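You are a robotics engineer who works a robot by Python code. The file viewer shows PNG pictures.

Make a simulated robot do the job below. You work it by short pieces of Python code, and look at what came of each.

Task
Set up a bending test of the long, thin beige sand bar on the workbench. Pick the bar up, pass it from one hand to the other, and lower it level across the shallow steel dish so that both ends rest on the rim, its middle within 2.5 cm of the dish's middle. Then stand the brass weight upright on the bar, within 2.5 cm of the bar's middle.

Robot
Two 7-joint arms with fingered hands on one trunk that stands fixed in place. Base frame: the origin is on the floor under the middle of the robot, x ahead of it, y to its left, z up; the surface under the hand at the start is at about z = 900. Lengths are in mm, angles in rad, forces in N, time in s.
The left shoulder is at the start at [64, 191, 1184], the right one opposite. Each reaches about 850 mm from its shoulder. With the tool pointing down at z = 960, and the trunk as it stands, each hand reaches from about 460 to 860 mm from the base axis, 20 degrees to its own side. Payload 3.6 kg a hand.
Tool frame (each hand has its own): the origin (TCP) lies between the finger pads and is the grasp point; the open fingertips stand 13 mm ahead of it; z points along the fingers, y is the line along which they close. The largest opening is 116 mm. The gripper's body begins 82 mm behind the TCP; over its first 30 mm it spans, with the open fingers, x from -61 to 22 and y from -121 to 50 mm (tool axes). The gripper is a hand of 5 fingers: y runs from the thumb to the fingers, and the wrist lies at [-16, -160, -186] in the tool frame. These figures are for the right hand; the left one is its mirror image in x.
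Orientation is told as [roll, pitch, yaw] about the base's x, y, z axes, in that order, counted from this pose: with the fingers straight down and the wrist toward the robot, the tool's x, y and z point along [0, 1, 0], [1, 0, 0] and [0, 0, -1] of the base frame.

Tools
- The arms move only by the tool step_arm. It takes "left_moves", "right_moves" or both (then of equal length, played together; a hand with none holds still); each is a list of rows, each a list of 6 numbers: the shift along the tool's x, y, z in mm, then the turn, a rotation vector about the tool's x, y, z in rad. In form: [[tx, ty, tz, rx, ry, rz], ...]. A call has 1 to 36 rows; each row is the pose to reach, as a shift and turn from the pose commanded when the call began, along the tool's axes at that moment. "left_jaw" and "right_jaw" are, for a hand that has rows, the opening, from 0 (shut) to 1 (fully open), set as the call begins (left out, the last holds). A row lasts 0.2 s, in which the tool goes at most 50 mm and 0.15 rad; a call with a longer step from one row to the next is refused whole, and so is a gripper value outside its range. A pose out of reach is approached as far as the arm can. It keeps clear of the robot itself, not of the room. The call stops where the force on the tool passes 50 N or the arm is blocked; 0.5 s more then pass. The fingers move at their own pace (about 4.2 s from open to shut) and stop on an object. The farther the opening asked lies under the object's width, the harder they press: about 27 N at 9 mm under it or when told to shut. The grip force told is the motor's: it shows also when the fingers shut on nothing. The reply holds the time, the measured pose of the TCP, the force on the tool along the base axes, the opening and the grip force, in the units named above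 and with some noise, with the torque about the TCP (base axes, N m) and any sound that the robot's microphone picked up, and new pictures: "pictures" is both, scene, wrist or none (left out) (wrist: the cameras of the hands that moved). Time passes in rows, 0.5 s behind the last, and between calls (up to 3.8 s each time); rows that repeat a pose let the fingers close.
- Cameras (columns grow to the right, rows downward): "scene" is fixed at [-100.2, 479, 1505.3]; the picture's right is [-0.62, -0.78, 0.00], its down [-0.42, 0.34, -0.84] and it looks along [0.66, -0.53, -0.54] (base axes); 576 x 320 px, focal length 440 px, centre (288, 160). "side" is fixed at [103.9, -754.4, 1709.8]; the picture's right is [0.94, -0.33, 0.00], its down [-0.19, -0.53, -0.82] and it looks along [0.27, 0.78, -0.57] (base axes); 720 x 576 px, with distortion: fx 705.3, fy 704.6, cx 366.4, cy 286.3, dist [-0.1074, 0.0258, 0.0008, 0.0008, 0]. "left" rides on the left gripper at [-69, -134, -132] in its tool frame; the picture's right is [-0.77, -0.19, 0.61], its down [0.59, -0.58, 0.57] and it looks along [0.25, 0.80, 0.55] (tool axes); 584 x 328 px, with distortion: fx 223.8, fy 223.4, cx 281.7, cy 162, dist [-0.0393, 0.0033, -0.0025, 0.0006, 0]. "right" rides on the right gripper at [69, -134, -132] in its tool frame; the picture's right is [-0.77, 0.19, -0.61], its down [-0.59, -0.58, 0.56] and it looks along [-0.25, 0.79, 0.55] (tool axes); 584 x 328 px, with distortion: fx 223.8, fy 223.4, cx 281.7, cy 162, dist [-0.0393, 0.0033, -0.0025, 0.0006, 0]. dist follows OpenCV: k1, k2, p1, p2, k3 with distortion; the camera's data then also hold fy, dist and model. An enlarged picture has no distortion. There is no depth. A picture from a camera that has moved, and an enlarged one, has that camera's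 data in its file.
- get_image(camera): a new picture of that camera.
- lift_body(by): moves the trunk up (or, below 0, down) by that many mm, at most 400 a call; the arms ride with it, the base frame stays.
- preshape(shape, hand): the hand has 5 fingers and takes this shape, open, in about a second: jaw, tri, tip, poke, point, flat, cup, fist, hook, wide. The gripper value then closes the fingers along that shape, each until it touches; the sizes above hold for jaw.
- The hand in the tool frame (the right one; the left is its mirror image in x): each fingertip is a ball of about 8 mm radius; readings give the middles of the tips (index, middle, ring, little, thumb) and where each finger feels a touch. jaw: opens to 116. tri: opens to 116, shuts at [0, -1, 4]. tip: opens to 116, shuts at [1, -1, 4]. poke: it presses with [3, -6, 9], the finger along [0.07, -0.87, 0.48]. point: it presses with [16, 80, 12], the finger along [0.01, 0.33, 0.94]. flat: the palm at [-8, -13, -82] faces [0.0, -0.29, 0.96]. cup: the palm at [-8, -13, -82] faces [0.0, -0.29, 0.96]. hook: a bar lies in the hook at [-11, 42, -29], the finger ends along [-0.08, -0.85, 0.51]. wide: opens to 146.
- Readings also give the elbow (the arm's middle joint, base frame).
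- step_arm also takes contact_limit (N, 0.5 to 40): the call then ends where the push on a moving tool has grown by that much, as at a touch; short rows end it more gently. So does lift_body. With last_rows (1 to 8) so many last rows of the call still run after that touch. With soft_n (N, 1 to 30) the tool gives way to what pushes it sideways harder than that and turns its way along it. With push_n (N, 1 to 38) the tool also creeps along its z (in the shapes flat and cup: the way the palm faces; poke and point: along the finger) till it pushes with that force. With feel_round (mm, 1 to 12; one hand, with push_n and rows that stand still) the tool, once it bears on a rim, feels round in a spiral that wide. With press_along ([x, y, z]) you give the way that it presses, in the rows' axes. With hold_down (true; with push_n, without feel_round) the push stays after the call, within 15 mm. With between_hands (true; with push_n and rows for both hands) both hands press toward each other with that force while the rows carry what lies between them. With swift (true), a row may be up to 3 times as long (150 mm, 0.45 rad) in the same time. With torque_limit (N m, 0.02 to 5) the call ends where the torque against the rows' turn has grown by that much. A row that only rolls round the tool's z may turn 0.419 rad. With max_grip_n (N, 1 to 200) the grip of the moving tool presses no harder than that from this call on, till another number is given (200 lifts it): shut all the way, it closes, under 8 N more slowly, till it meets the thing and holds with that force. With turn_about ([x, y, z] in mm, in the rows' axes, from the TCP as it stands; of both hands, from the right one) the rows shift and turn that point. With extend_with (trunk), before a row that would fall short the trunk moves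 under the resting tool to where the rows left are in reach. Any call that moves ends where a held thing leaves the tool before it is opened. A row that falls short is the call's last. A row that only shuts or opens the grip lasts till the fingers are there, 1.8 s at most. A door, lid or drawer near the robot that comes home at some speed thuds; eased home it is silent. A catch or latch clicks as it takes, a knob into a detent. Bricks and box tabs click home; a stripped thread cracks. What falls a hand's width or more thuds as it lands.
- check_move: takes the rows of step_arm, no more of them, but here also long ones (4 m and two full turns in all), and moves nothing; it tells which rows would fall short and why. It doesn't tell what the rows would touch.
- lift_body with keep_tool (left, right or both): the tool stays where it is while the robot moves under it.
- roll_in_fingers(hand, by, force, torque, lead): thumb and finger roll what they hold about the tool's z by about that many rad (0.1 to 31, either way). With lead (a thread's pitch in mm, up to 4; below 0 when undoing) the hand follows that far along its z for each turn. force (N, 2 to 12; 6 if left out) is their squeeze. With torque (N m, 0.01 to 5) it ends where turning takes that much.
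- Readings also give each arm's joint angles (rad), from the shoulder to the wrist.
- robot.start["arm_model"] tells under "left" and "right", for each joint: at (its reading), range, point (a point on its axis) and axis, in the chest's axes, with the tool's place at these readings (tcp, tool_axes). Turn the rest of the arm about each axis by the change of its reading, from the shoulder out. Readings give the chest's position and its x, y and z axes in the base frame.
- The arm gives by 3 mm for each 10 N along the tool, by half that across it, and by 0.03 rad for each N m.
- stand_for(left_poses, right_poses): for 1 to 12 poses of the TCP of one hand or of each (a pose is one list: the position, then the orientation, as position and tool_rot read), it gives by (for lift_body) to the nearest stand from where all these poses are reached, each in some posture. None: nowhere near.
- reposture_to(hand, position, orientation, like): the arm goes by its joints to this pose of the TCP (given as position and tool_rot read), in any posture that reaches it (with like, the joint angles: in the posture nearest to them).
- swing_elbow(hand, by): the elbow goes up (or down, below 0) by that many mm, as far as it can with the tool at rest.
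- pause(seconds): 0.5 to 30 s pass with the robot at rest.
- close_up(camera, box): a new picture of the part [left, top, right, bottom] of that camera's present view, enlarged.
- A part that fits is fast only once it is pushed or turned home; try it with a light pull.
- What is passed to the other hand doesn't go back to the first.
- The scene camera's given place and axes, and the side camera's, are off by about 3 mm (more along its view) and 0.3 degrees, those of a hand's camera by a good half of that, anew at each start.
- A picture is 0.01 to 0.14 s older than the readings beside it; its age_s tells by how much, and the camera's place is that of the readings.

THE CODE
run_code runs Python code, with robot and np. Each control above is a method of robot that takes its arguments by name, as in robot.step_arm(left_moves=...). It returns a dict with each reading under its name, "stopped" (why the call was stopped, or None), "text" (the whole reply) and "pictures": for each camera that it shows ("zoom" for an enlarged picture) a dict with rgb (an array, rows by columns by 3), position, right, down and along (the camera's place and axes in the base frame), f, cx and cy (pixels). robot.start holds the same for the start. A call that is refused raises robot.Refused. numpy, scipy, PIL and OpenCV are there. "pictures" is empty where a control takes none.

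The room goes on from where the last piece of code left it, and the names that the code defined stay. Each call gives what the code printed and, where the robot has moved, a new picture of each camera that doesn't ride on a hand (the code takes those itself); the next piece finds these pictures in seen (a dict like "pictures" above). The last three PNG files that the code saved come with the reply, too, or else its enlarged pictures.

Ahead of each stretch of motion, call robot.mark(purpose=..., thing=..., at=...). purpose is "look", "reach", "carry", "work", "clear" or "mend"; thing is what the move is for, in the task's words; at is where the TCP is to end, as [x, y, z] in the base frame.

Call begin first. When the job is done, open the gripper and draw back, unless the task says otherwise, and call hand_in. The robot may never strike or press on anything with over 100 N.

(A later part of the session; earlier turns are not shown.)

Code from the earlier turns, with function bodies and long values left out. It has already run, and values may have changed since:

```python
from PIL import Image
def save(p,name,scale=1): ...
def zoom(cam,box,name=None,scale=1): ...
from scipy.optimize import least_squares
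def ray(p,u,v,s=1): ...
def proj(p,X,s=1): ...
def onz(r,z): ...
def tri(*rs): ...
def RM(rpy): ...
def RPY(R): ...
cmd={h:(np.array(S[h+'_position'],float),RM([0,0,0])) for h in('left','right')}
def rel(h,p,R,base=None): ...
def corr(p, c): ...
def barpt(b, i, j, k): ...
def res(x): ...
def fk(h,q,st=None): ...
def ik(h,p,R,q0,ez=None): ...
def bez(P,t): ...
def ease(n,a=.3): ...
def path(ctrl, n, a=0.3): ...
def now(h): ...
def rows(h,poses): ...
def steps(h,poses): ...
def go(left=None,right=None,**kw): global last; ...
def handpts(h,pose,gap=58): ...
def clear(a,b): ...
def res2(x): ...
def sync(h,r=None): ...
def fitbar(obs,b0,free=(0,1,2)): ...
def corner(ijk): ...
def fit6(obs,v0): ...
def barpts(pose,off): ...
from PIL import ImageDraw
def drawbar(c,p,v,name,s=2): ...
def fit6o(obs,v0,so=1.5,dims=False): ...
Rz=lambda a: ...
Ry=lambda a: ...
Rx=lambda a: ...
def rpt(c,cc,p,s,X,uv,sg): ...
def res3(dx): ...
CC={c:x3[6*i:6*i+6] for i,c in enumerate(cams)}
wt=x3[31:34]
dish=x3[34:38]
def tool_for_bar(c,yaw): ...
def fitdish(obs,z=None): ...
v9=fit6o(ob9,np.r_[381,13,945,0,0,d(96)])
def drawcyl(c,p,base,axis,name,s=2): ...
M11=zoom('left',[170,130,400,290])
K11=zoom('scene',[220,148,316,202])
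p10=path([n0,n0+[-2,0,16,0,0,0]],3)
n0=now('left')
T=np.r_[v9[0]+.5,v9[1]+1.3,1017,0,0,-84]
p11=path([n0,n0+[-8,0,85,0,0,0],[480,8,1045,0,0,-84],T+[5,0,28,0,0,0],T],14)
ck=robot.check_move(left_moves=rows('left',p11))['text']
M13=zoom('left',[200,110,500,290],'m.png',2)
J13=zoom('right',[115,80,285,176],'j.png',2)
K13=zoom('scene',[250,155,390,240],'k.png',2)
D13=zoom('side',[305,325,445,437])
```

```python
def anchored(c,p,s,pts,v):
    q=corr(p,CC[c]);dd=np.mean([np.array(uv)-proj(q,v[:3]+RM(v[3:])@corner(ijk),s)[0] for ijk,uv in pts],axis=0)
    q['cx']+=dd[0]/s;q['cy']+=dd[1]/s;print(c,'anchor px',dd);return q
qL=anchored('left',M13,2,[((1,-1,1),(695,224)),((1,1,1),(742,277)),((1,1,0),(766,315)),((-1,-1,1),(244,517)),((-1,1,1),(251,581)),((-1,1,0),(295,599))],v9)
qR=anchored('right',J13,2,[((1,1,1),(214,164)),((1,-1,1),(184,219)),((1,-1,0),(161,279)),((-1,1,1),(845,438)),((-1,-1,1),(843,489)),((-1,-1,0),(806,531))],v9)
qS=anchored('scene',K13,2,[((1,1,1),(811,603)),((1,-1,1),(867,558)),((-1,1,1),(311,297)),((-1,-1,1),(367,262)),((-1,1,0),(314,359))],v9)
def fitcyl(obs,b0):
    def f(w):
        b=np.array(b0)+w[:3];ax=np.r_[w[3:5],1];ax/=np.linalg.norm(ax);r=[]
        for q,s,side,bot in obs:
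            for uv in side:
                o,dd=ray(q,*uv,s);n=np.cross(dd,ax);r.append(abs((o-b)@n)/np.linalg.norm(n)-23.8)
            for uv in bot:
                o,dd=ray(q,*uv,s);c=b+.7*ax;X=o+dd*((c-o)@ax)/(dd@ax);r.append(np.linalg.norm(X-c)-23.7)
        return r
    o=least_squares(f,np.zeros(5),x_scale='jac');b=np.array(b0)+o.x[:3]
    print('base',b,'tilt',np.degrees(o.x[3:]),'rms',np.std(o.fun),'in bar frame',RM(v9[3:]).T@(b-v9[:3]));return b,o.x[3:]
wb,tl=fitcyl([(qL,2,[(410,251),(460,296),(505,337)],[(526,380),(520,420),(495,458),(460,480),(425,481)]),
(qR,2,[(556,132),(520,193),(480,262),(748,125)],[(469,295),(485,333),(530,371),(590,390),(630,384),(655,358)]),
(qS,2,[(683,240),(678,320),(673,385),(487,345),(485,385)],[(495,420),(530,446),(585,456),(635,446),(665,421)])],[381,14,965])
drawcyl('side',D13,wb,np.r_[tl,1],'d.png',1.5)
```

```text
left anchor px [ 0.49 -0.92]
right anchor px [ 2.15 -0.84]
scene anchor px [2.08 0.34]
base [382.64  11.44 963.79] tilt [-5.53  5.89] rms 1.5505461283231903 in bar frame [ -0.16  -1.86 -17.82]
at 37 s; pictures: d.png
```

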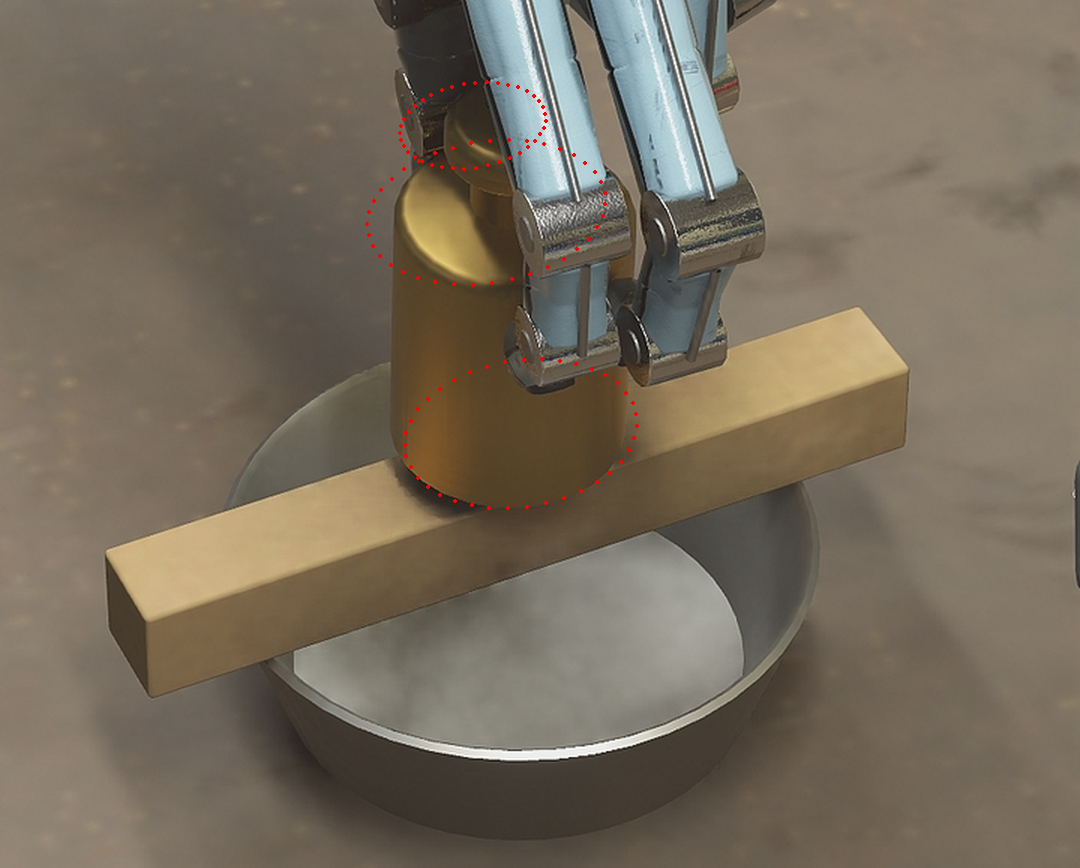

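```python
qD=anchored('side',D13,1.5,[((1,1,1),(106,551)),((1,-1,1),(147,622)),((1,-1,0),(151,698)),((-1,1,1),(858,307)),((-1,-1,1),(909,370)),((-1,-1,0),(904,445))],v9)
wb,tl=fitcyl([(qL,2,[(410,251),(460,296),(505,337)],[(526,380),(520,420),(495,458),(460,480),(425,481)]),
(qR,2,[(556,132),(520,193),(480,262)],[(469,295),(485,333),(530,371),(590,390),(630,384),(655,358)]),
(qS,2,[(683,240),(678,320),(673,385),(487,345),(485,385)],[(495,420),(530,446),(585,456),(635,446),(665,421)]),
(qD,1.5,[(393,230),(392,320),(391,410),(635,235),(627,400)],[(402,460),(450,497),(510,508),(570,496),(615,460)])],[381,14,965])
drawcyl('side',D13,wb,np.r_[tl,1],'d.png',1.5);drawcyl('scene',K13,wb,np.r_[tl,1],'k.png')
```

```text
side anchor px [-1.6  1.1]
base [380.79  14.02 964.23] tilt [ 0.75 -2.06] rms 0.41637608135795906 in bar frame [  1.42   0.88 -18.26]
at 37 s; pictures: d.png, k.png
```

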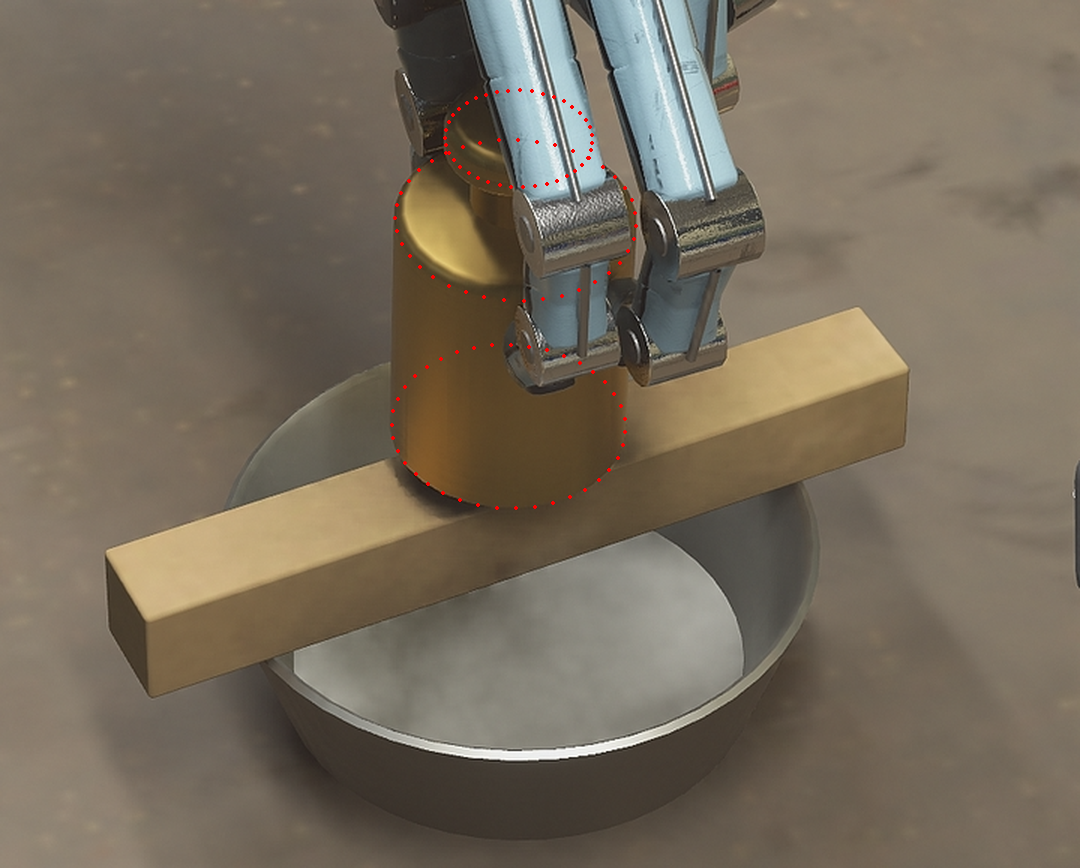

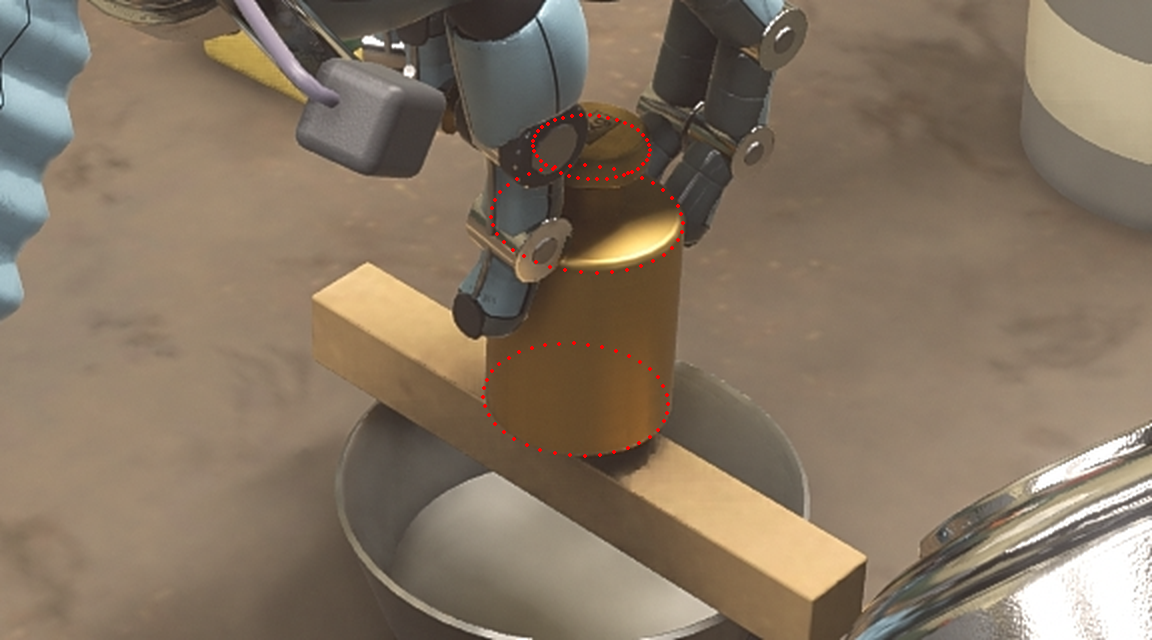

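```python
sync('left');p0,R0c=cmd['left']
p12=[]
for k,dz in((.35,2.5),(.7,4.7),(1,6.2),(1,7.1),(1,7.8),(1,8.4),(1,9),(1,9.6),(1,10.2),(1,10.8),(1,11.4)):
    p12.append((p0+[.8*k,.4*k,-dz],Rx(-1.3*k)@R0c))
robot.mark(purpose='carry',thing='brass weight',at=[float(a) for a in p12[6][0]])
r=go(left=p12,contact_limit=8)
M14=zoom('left',[200,110,500,290],'m.png',2)
J14=zoom('right',[115,80,285,176],'j.png',2)
K14=zoom('scene',[250,155,390,240],'k.png',2)
```

```text
clock: 39.7
left_position: [383.3, 14.5, 1010.0]
left_tool_rot: [-0.006, -0.027, -1.464]
left_wrist_force: [-0.8, 0.1, -6.6]
left_moment: [-0.01, -0.06, -0.04]
left_finger_gap: 45.2
left_grip_force: 26.8
left_shape: tri
left_fingertips: [[-8.1, 29.8, 4.4], [9.2, 30.2, 4.4], [26.2, -25.0, -65.8], [37.2, -26.8, -72.5], [0.7, -29.8, 5.3]]
left_touch: [[-7.1, 26.4, 4.8], [8.3, 24.9, 5.1], -, -, [-2.6, -21.3, -6.1]]
left_joint angles: [0.696, 0.663, -0.216, 2.217, 1.497, -1.534, -0.279]
left_elbow: [250.9, 352.3, 998.6]
right_position: [454.0, -196.4, 1105.7]
right_tool_rot: [-0.003, -0.001, 1.311]
right_wrist_force: [0.1, -0.3, -1.0]
right_moment: [0.02, 0.01, 0.03]
right_finger_gap: 63.2
right_grip_force: 0.1
right_shape: jaw
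right_fingertips: [[7.9, 38.7, 5.0], [-9.7, 39.8, 3.7], [-26.5, 39.4, 0.0], [-44.3, 42.8, -16.9], [0.4, -40.7, 4.5]]
right_joint angles: [0.768, 1.25, -0.099, 1.827, 2.014, -1.466, -0.597]
right_elbow: [209.5, -463.5, 1137.5]
left joints allow a turn about the tool's z of: [2.443, -0.524]
trunk travel left (down, up): [-375.0, 388.0]
chest position: [29.5, -0.3, 1181.0]
chest axes: [[0.9953, 0.0, -0.097], [0.0, 1.0, 0.0001], [0.097, -0.0001, 0.9953]]
stopped in row 9 (left hand): the force on the tool changed by as much as was asked; the commanded pose now lies on the row's line, as far along as the tool got
at 40 s; pictures: scene, side, m.png, j.png, k.png
```

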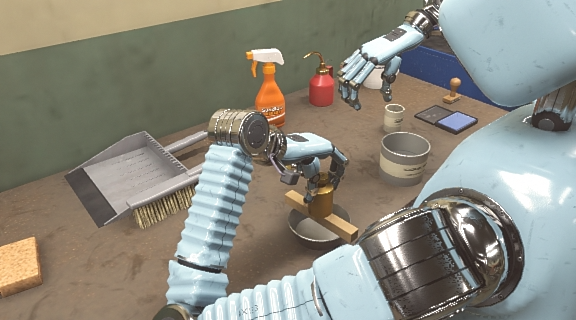

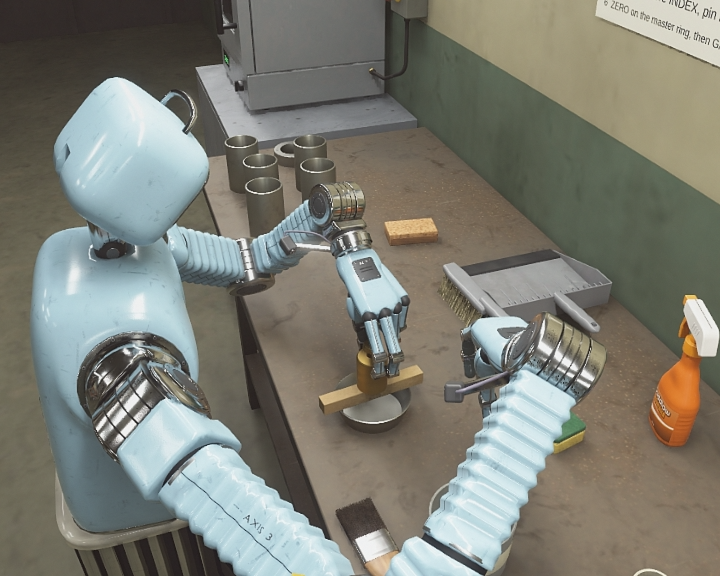

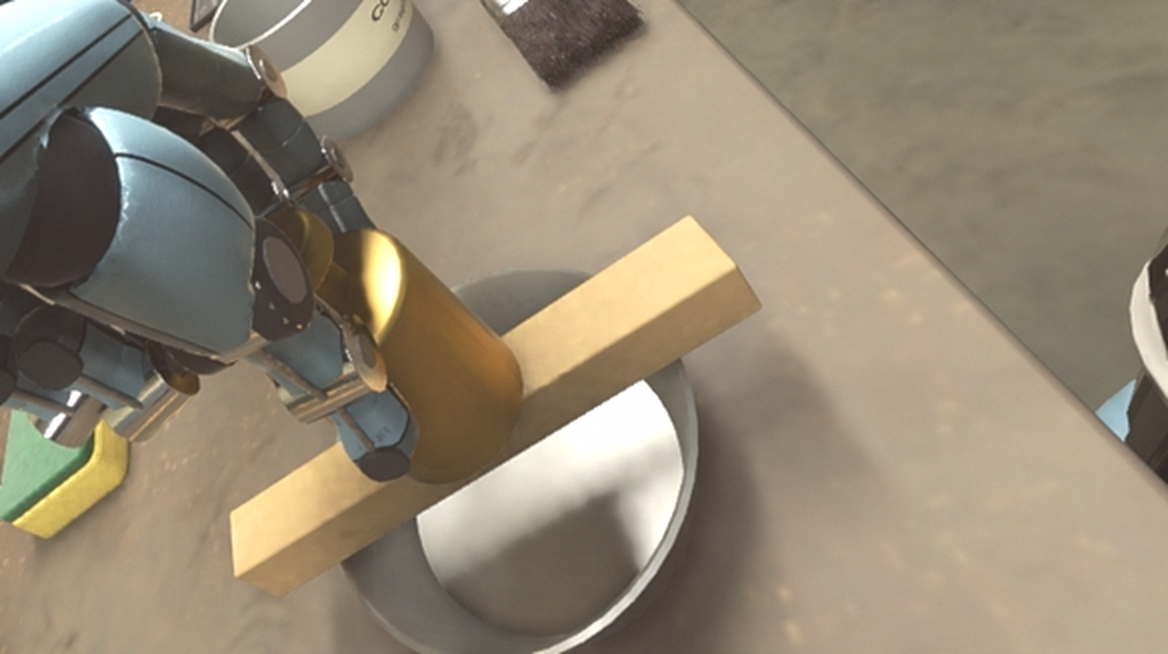

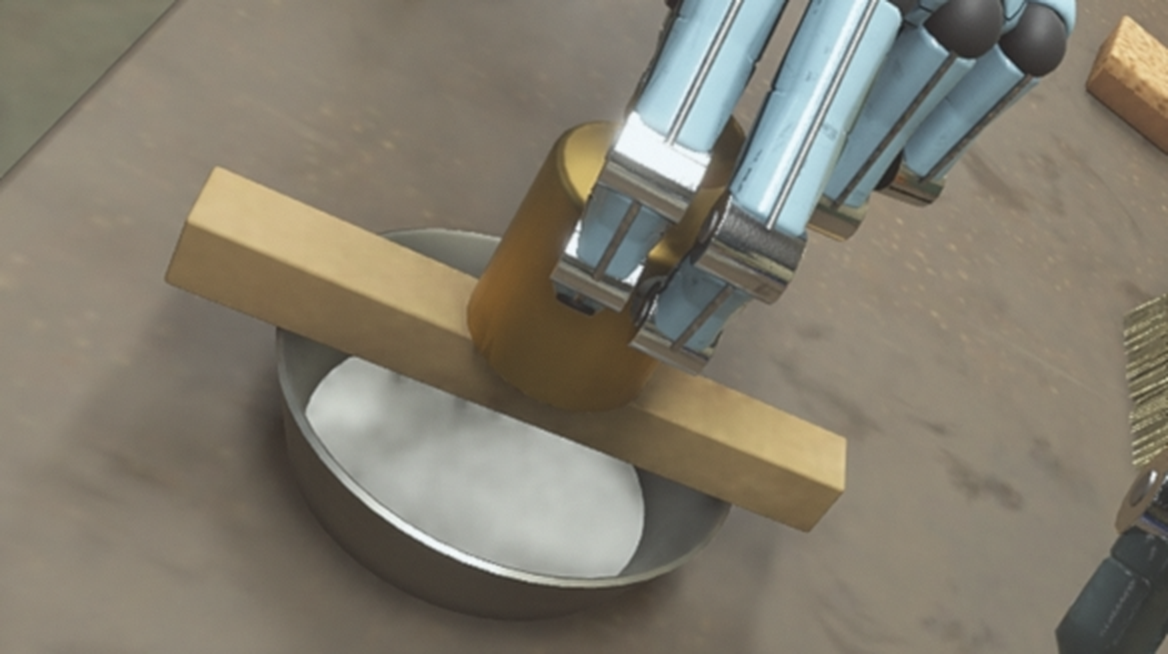

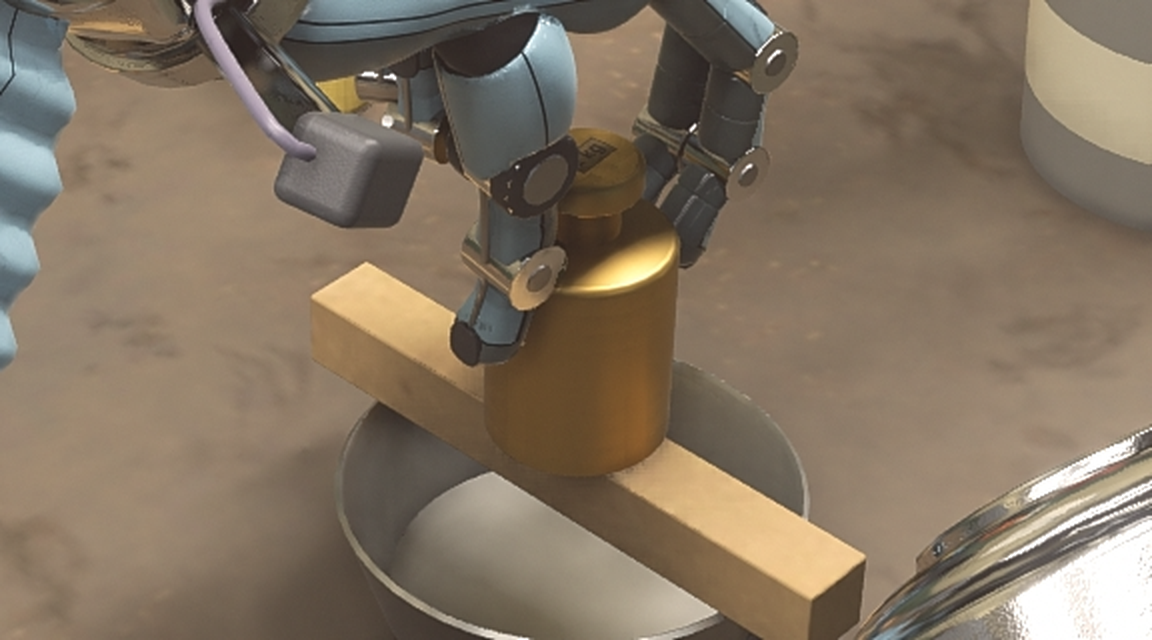

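```python
p0,R0c=cmd['left']
r=go(left=[(p0+[0,0,-.7],R0c),(p0+[0,0,-1.3],R0c)])
fz=r['left_wrist_force'][2]
if -4.5<fz<6:
    sync('left');n0=now('left')
    end=[460,250,1120,0,0,-68]
    p13=[cmd['left']]*4+path([n0,n0+[0,0,70,0,0,0],n0+[0,0,110,0,0,0],[390,40,1120,0,0,-82],end],14)
    for p in p13:print(p[0])
    ck=robot.check_move(left_moves=rows('left',p13))['text'];assert 'every row' in ck,ck
    assert all(abs(p[0][1]-n0[1])<12 for p in p13 if p[0][2]<1062)
    robot.mark(purpose='clear',thing='brass weight',at=end[:3])
    r=go(left=p13,left_jaw=1.0)
    J15=zoom('right',[115,80,285,176],'j.png',2)
    K15=zoom('scene',[250,160,400,250],'k.png',2)
    D15=zoom('side',[305,325,445,437],'d.png',1.5)
```

```text
clock: 40.3
left_position: [383.3, 14.5, 1009.8]
left_tool_rot: [-0.004, -0.029, -1.466]
left_wrist_force: [0.4, 0.0, -2.7]
left_moment: [0.03, -0.03, 0.0]
left_finger_gap: 45.2
left_grip_force: 27.0
left_shape: tri
left_fingertips: [[-8.1, 29.8, 4.4], [9.2, 30.2, 4.4], [26.2, -25.0, -65.8], [37.2, -26.8, -72.5], [0.7, -29.8, 5.3]]
left_touch: [[-7.1, 26.0, 4.7], [8.0, 24.6, 4.8], -, -, [-2.1, -21.0, -6.2]]
left_joint angles: [0.693, 0.663, -0.216, 2.217, 1.496, -1.532, -0.283]
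left_elbow: [256.4, 351.0, 996.2]
right_position: [453.4, -196.1, 1105.2]
right_tool_rot: [-0.003, -0.001, 1.311]
right_wrist_force: [0.5, 0.1, 0.0]
right_moment: [-0.03, 0.0, -0.04]
right_finger_gap: 63.2
right_grip_force: 0.1
right_shape: jaw
right_fingertips: [[7.9, 38.7, 5.0], [-9.7, 39.8, 3.7], [-26.5, 39.4, 0.0], [-44.3, 42.8, -16.9], [0.4, -40.7, 4.5]]
right_joint angles: [0.768, 1.25, -0.099, 1.827, 2.014, -1.466, -0.597]
right_elbow: [209.5, -463.5, 1137.5]
left joints allow a turn about the tool's z of: [2.443, -0.524]
trunk travel left (down, up): [-375.0, 388.0]
chest position: [29.4, -0.4, 1181.1]
chest axes: [[0.9953, 0.0, -0.0969], [0.0, 1.0, 0.0001], [0.0969, -0.0001, 0.9953]]
[ 383.3   14.5 1009.8]
[ 383.3   14.5 1009.8]
[ 383.3   14.5 1009.8]
[ 383.3   14.5 1009.8]
[ 383.3    14.5  1015.56]
[ 383.32   14.57 1032.03]
[ 383.56   15.42 1056.92]
[ 385.34   21.34 1085.92]
[ 391.63   41.49 1106.34]
[ 400.26   68.48 1114.18]
[ 409.27   96.32 1117.39]
[ 418.4   124.29 1118.87]
[ 427.6   152.29 1119.56]
[ 436.85  180.3  1119.86]
[ 445.81  207.35 1119.97]
[ 453.3   229.89 1120.  ]
[ 458.26  244.79 1120.  ]
[ 460.  250. 1120.]
clock: 47.0
left_position: [459.9, 250.7, 1118.8]
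left_tool_rot: [0.002, 0.0, -1.186]
left_wrist_force: [-0.2, 0.1, 0.3]
left_moment: [-0.04, 0.0, -0.01]
left_finger_gap: 106.6
left_grip_force: 0.0
left_shape: tri
left_fingertips: [[-9.0, 65.2, 4.8], [8.8, 65.5, 4.3], [24.9, -26.5, -50.9], [37.0, -28.5, -59.5], [-0.3, -68.3, 3.2]]
left_joint angles: [0.707, 1.114, 0.187, 1.754, 1.857, -1.705, -0.532]
left_elbow: [212.5, 453.7, 1102.8]
right_position: [453.2, -195.9, 1105.3]
right_tool_rot: [-0.005, -0.001, 1.309]
right_wrist_force: [-0.5, 0.2, 0.1]
right_moment: [0.0, -0.01, -0.02]
right_finger_gap: 63.2
right_grip_force: 0.3
right_shape: jaw
right_fingertips: [[7.9, 38.7, 5.0], [-9.7, 39.8, 3.7], [-26.5, 39.4, 0.0], [-44.3, 42.8, -16.9], [0.4, -40.7, 4.5]]
right_joint angles: [0.768, 1.25, -0.099, 1.827, 2.014, -1.466, -0.597]
right_elbow: [209.5, -463.5, 1137.5]
left joints allow a turn about the tool's z of: [0.873, -3.84]
trunk travel left (down, up): [-375.0, 388.0]
chest position: [29.2, -0.1, 1180.9]
chest axes: [[0.9953, 0.0, -0.0969], [0.0, 1.0, -0.0001], [0.0969, 0.0001, 0.9953]]
at 50 s; pictures: scene, side, j.png, k.png, d.png
```

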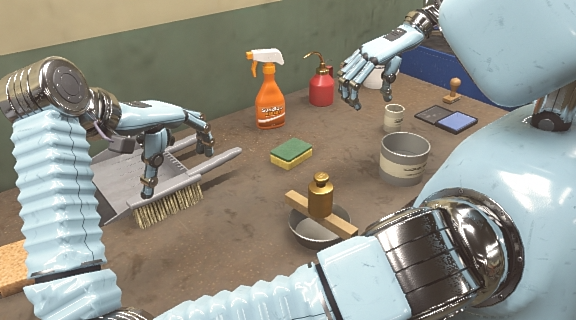

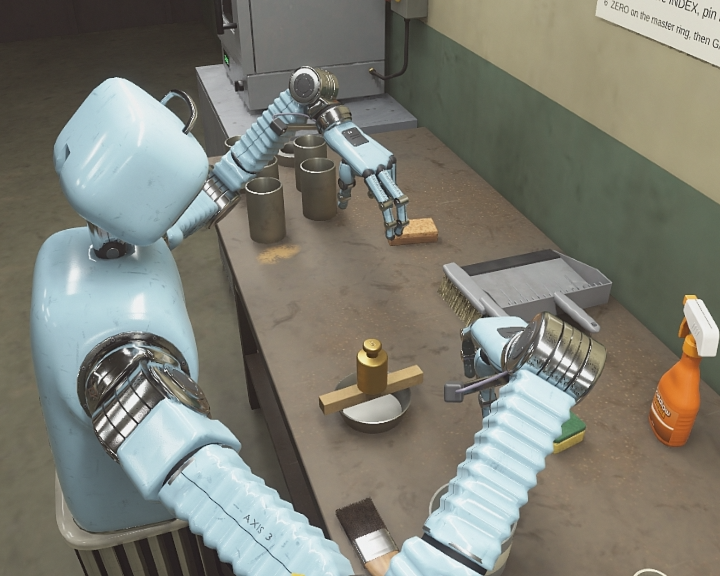

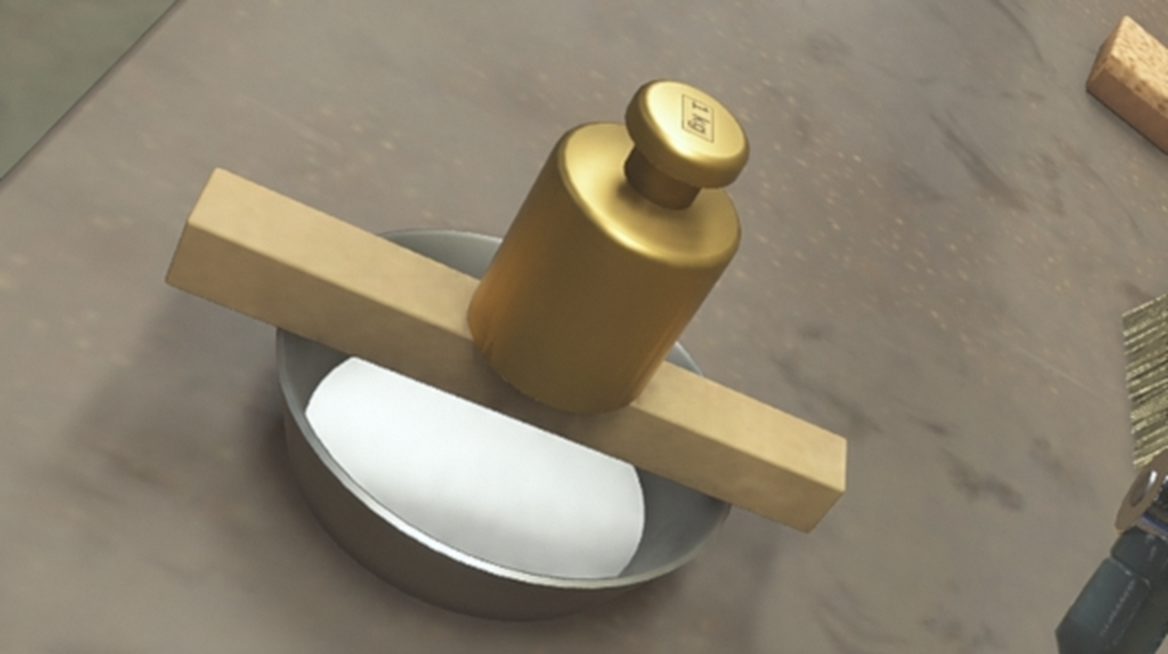

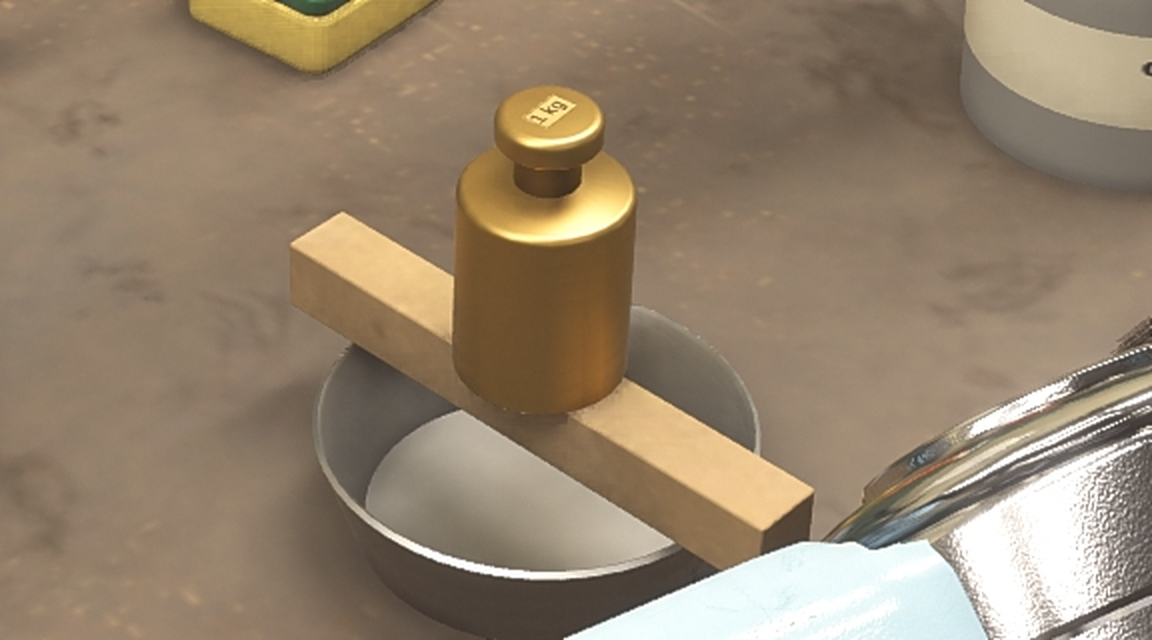

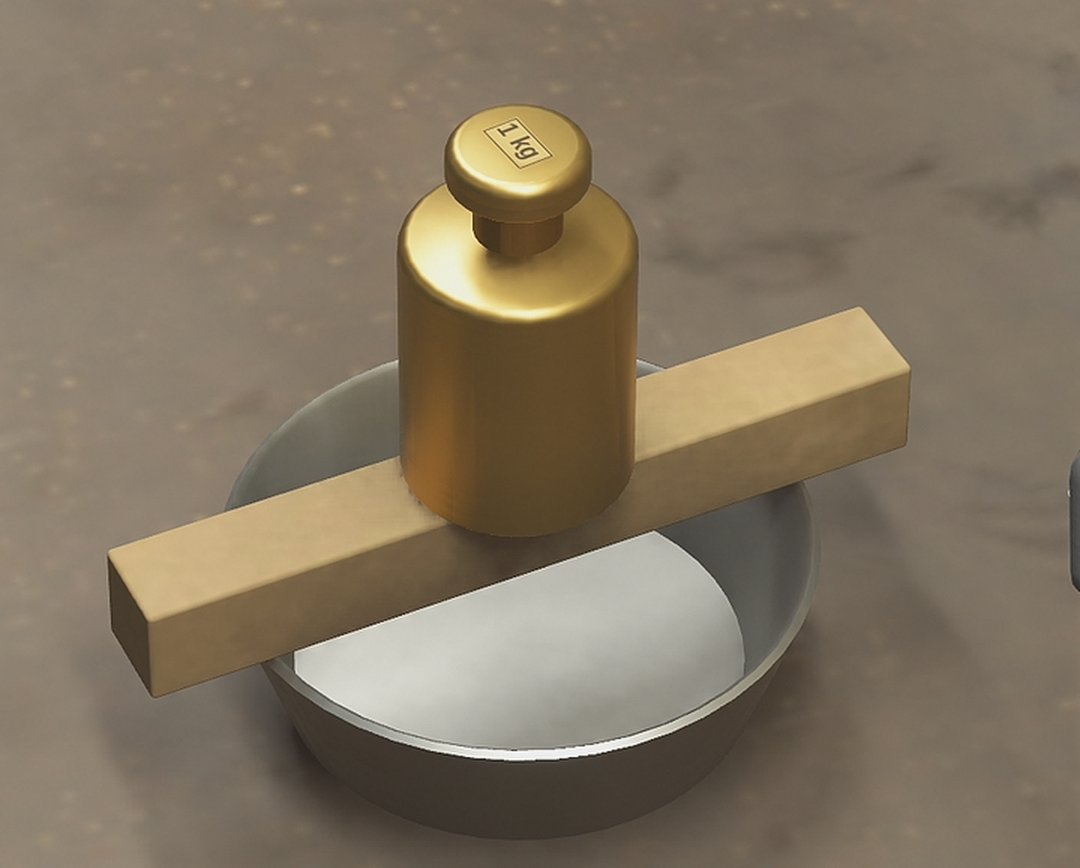

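```python
obF=[('side',D15,1.5,(1,1,1),(108,551)),('side',D15,1.5,(1,-1,1),(149,622)),('side',D15,1.5,(1,-1,0),(154,699)),('side',D15,1.5,(-1,1,1),(860,306)),('side',D15,1.5,(-1,-1,1),(911,369)),('side',D15,1.5,(-1,-1,0),(906,444)),
('scene',K15,2,(1,1,1),(762,533)),('scene',K15,2,(1,-1,1),(814,491)),('scene',K15,2,(-1,1,1),(290,244)),('scene',K15,2,(-1,-1,1),(342,211)),
('right',J15,2,(1,1,1),(217,167)),('right',J15,2,(1,-1,0),(164,281)),('right',J15,2,(-1,1,1),(847,439)),('right',J15,2,(-1,-1,0),(808,533))]
vF=fit6o(obF,v9)
wF,e=tri(ray(corr(D15,CC['side']),518,143,1.5),ray(corr(K15,CC['scene']),550,111,2),ray(corr(J15,CC['right']),698,118,2))
print(wF,e,'bar-dish',np.linalg.norm(vF[:2]-dish[:2]),'weight-bar',np.linalg.norm(wF[:2]-vF[:2]))
```

```text
[382.72  13.94 946.11] [-0.2  -0.19 95.85] dims [171.8  22.   21. ] ['right', 'scene', 'side'] [-1.07  0.11 -1.01  0.13  0.06 -0.78] rms 0.21303172909638685
[ 382.64   12.56 1040.19] [0.62 0.47 1.08] bar-dish 1.6478084178515837 weight-bar 1.3776671707260313
at 50 s; pictures: none, as the robot has not moved
```

Request:
hand_in()

```text
Handed in.
```

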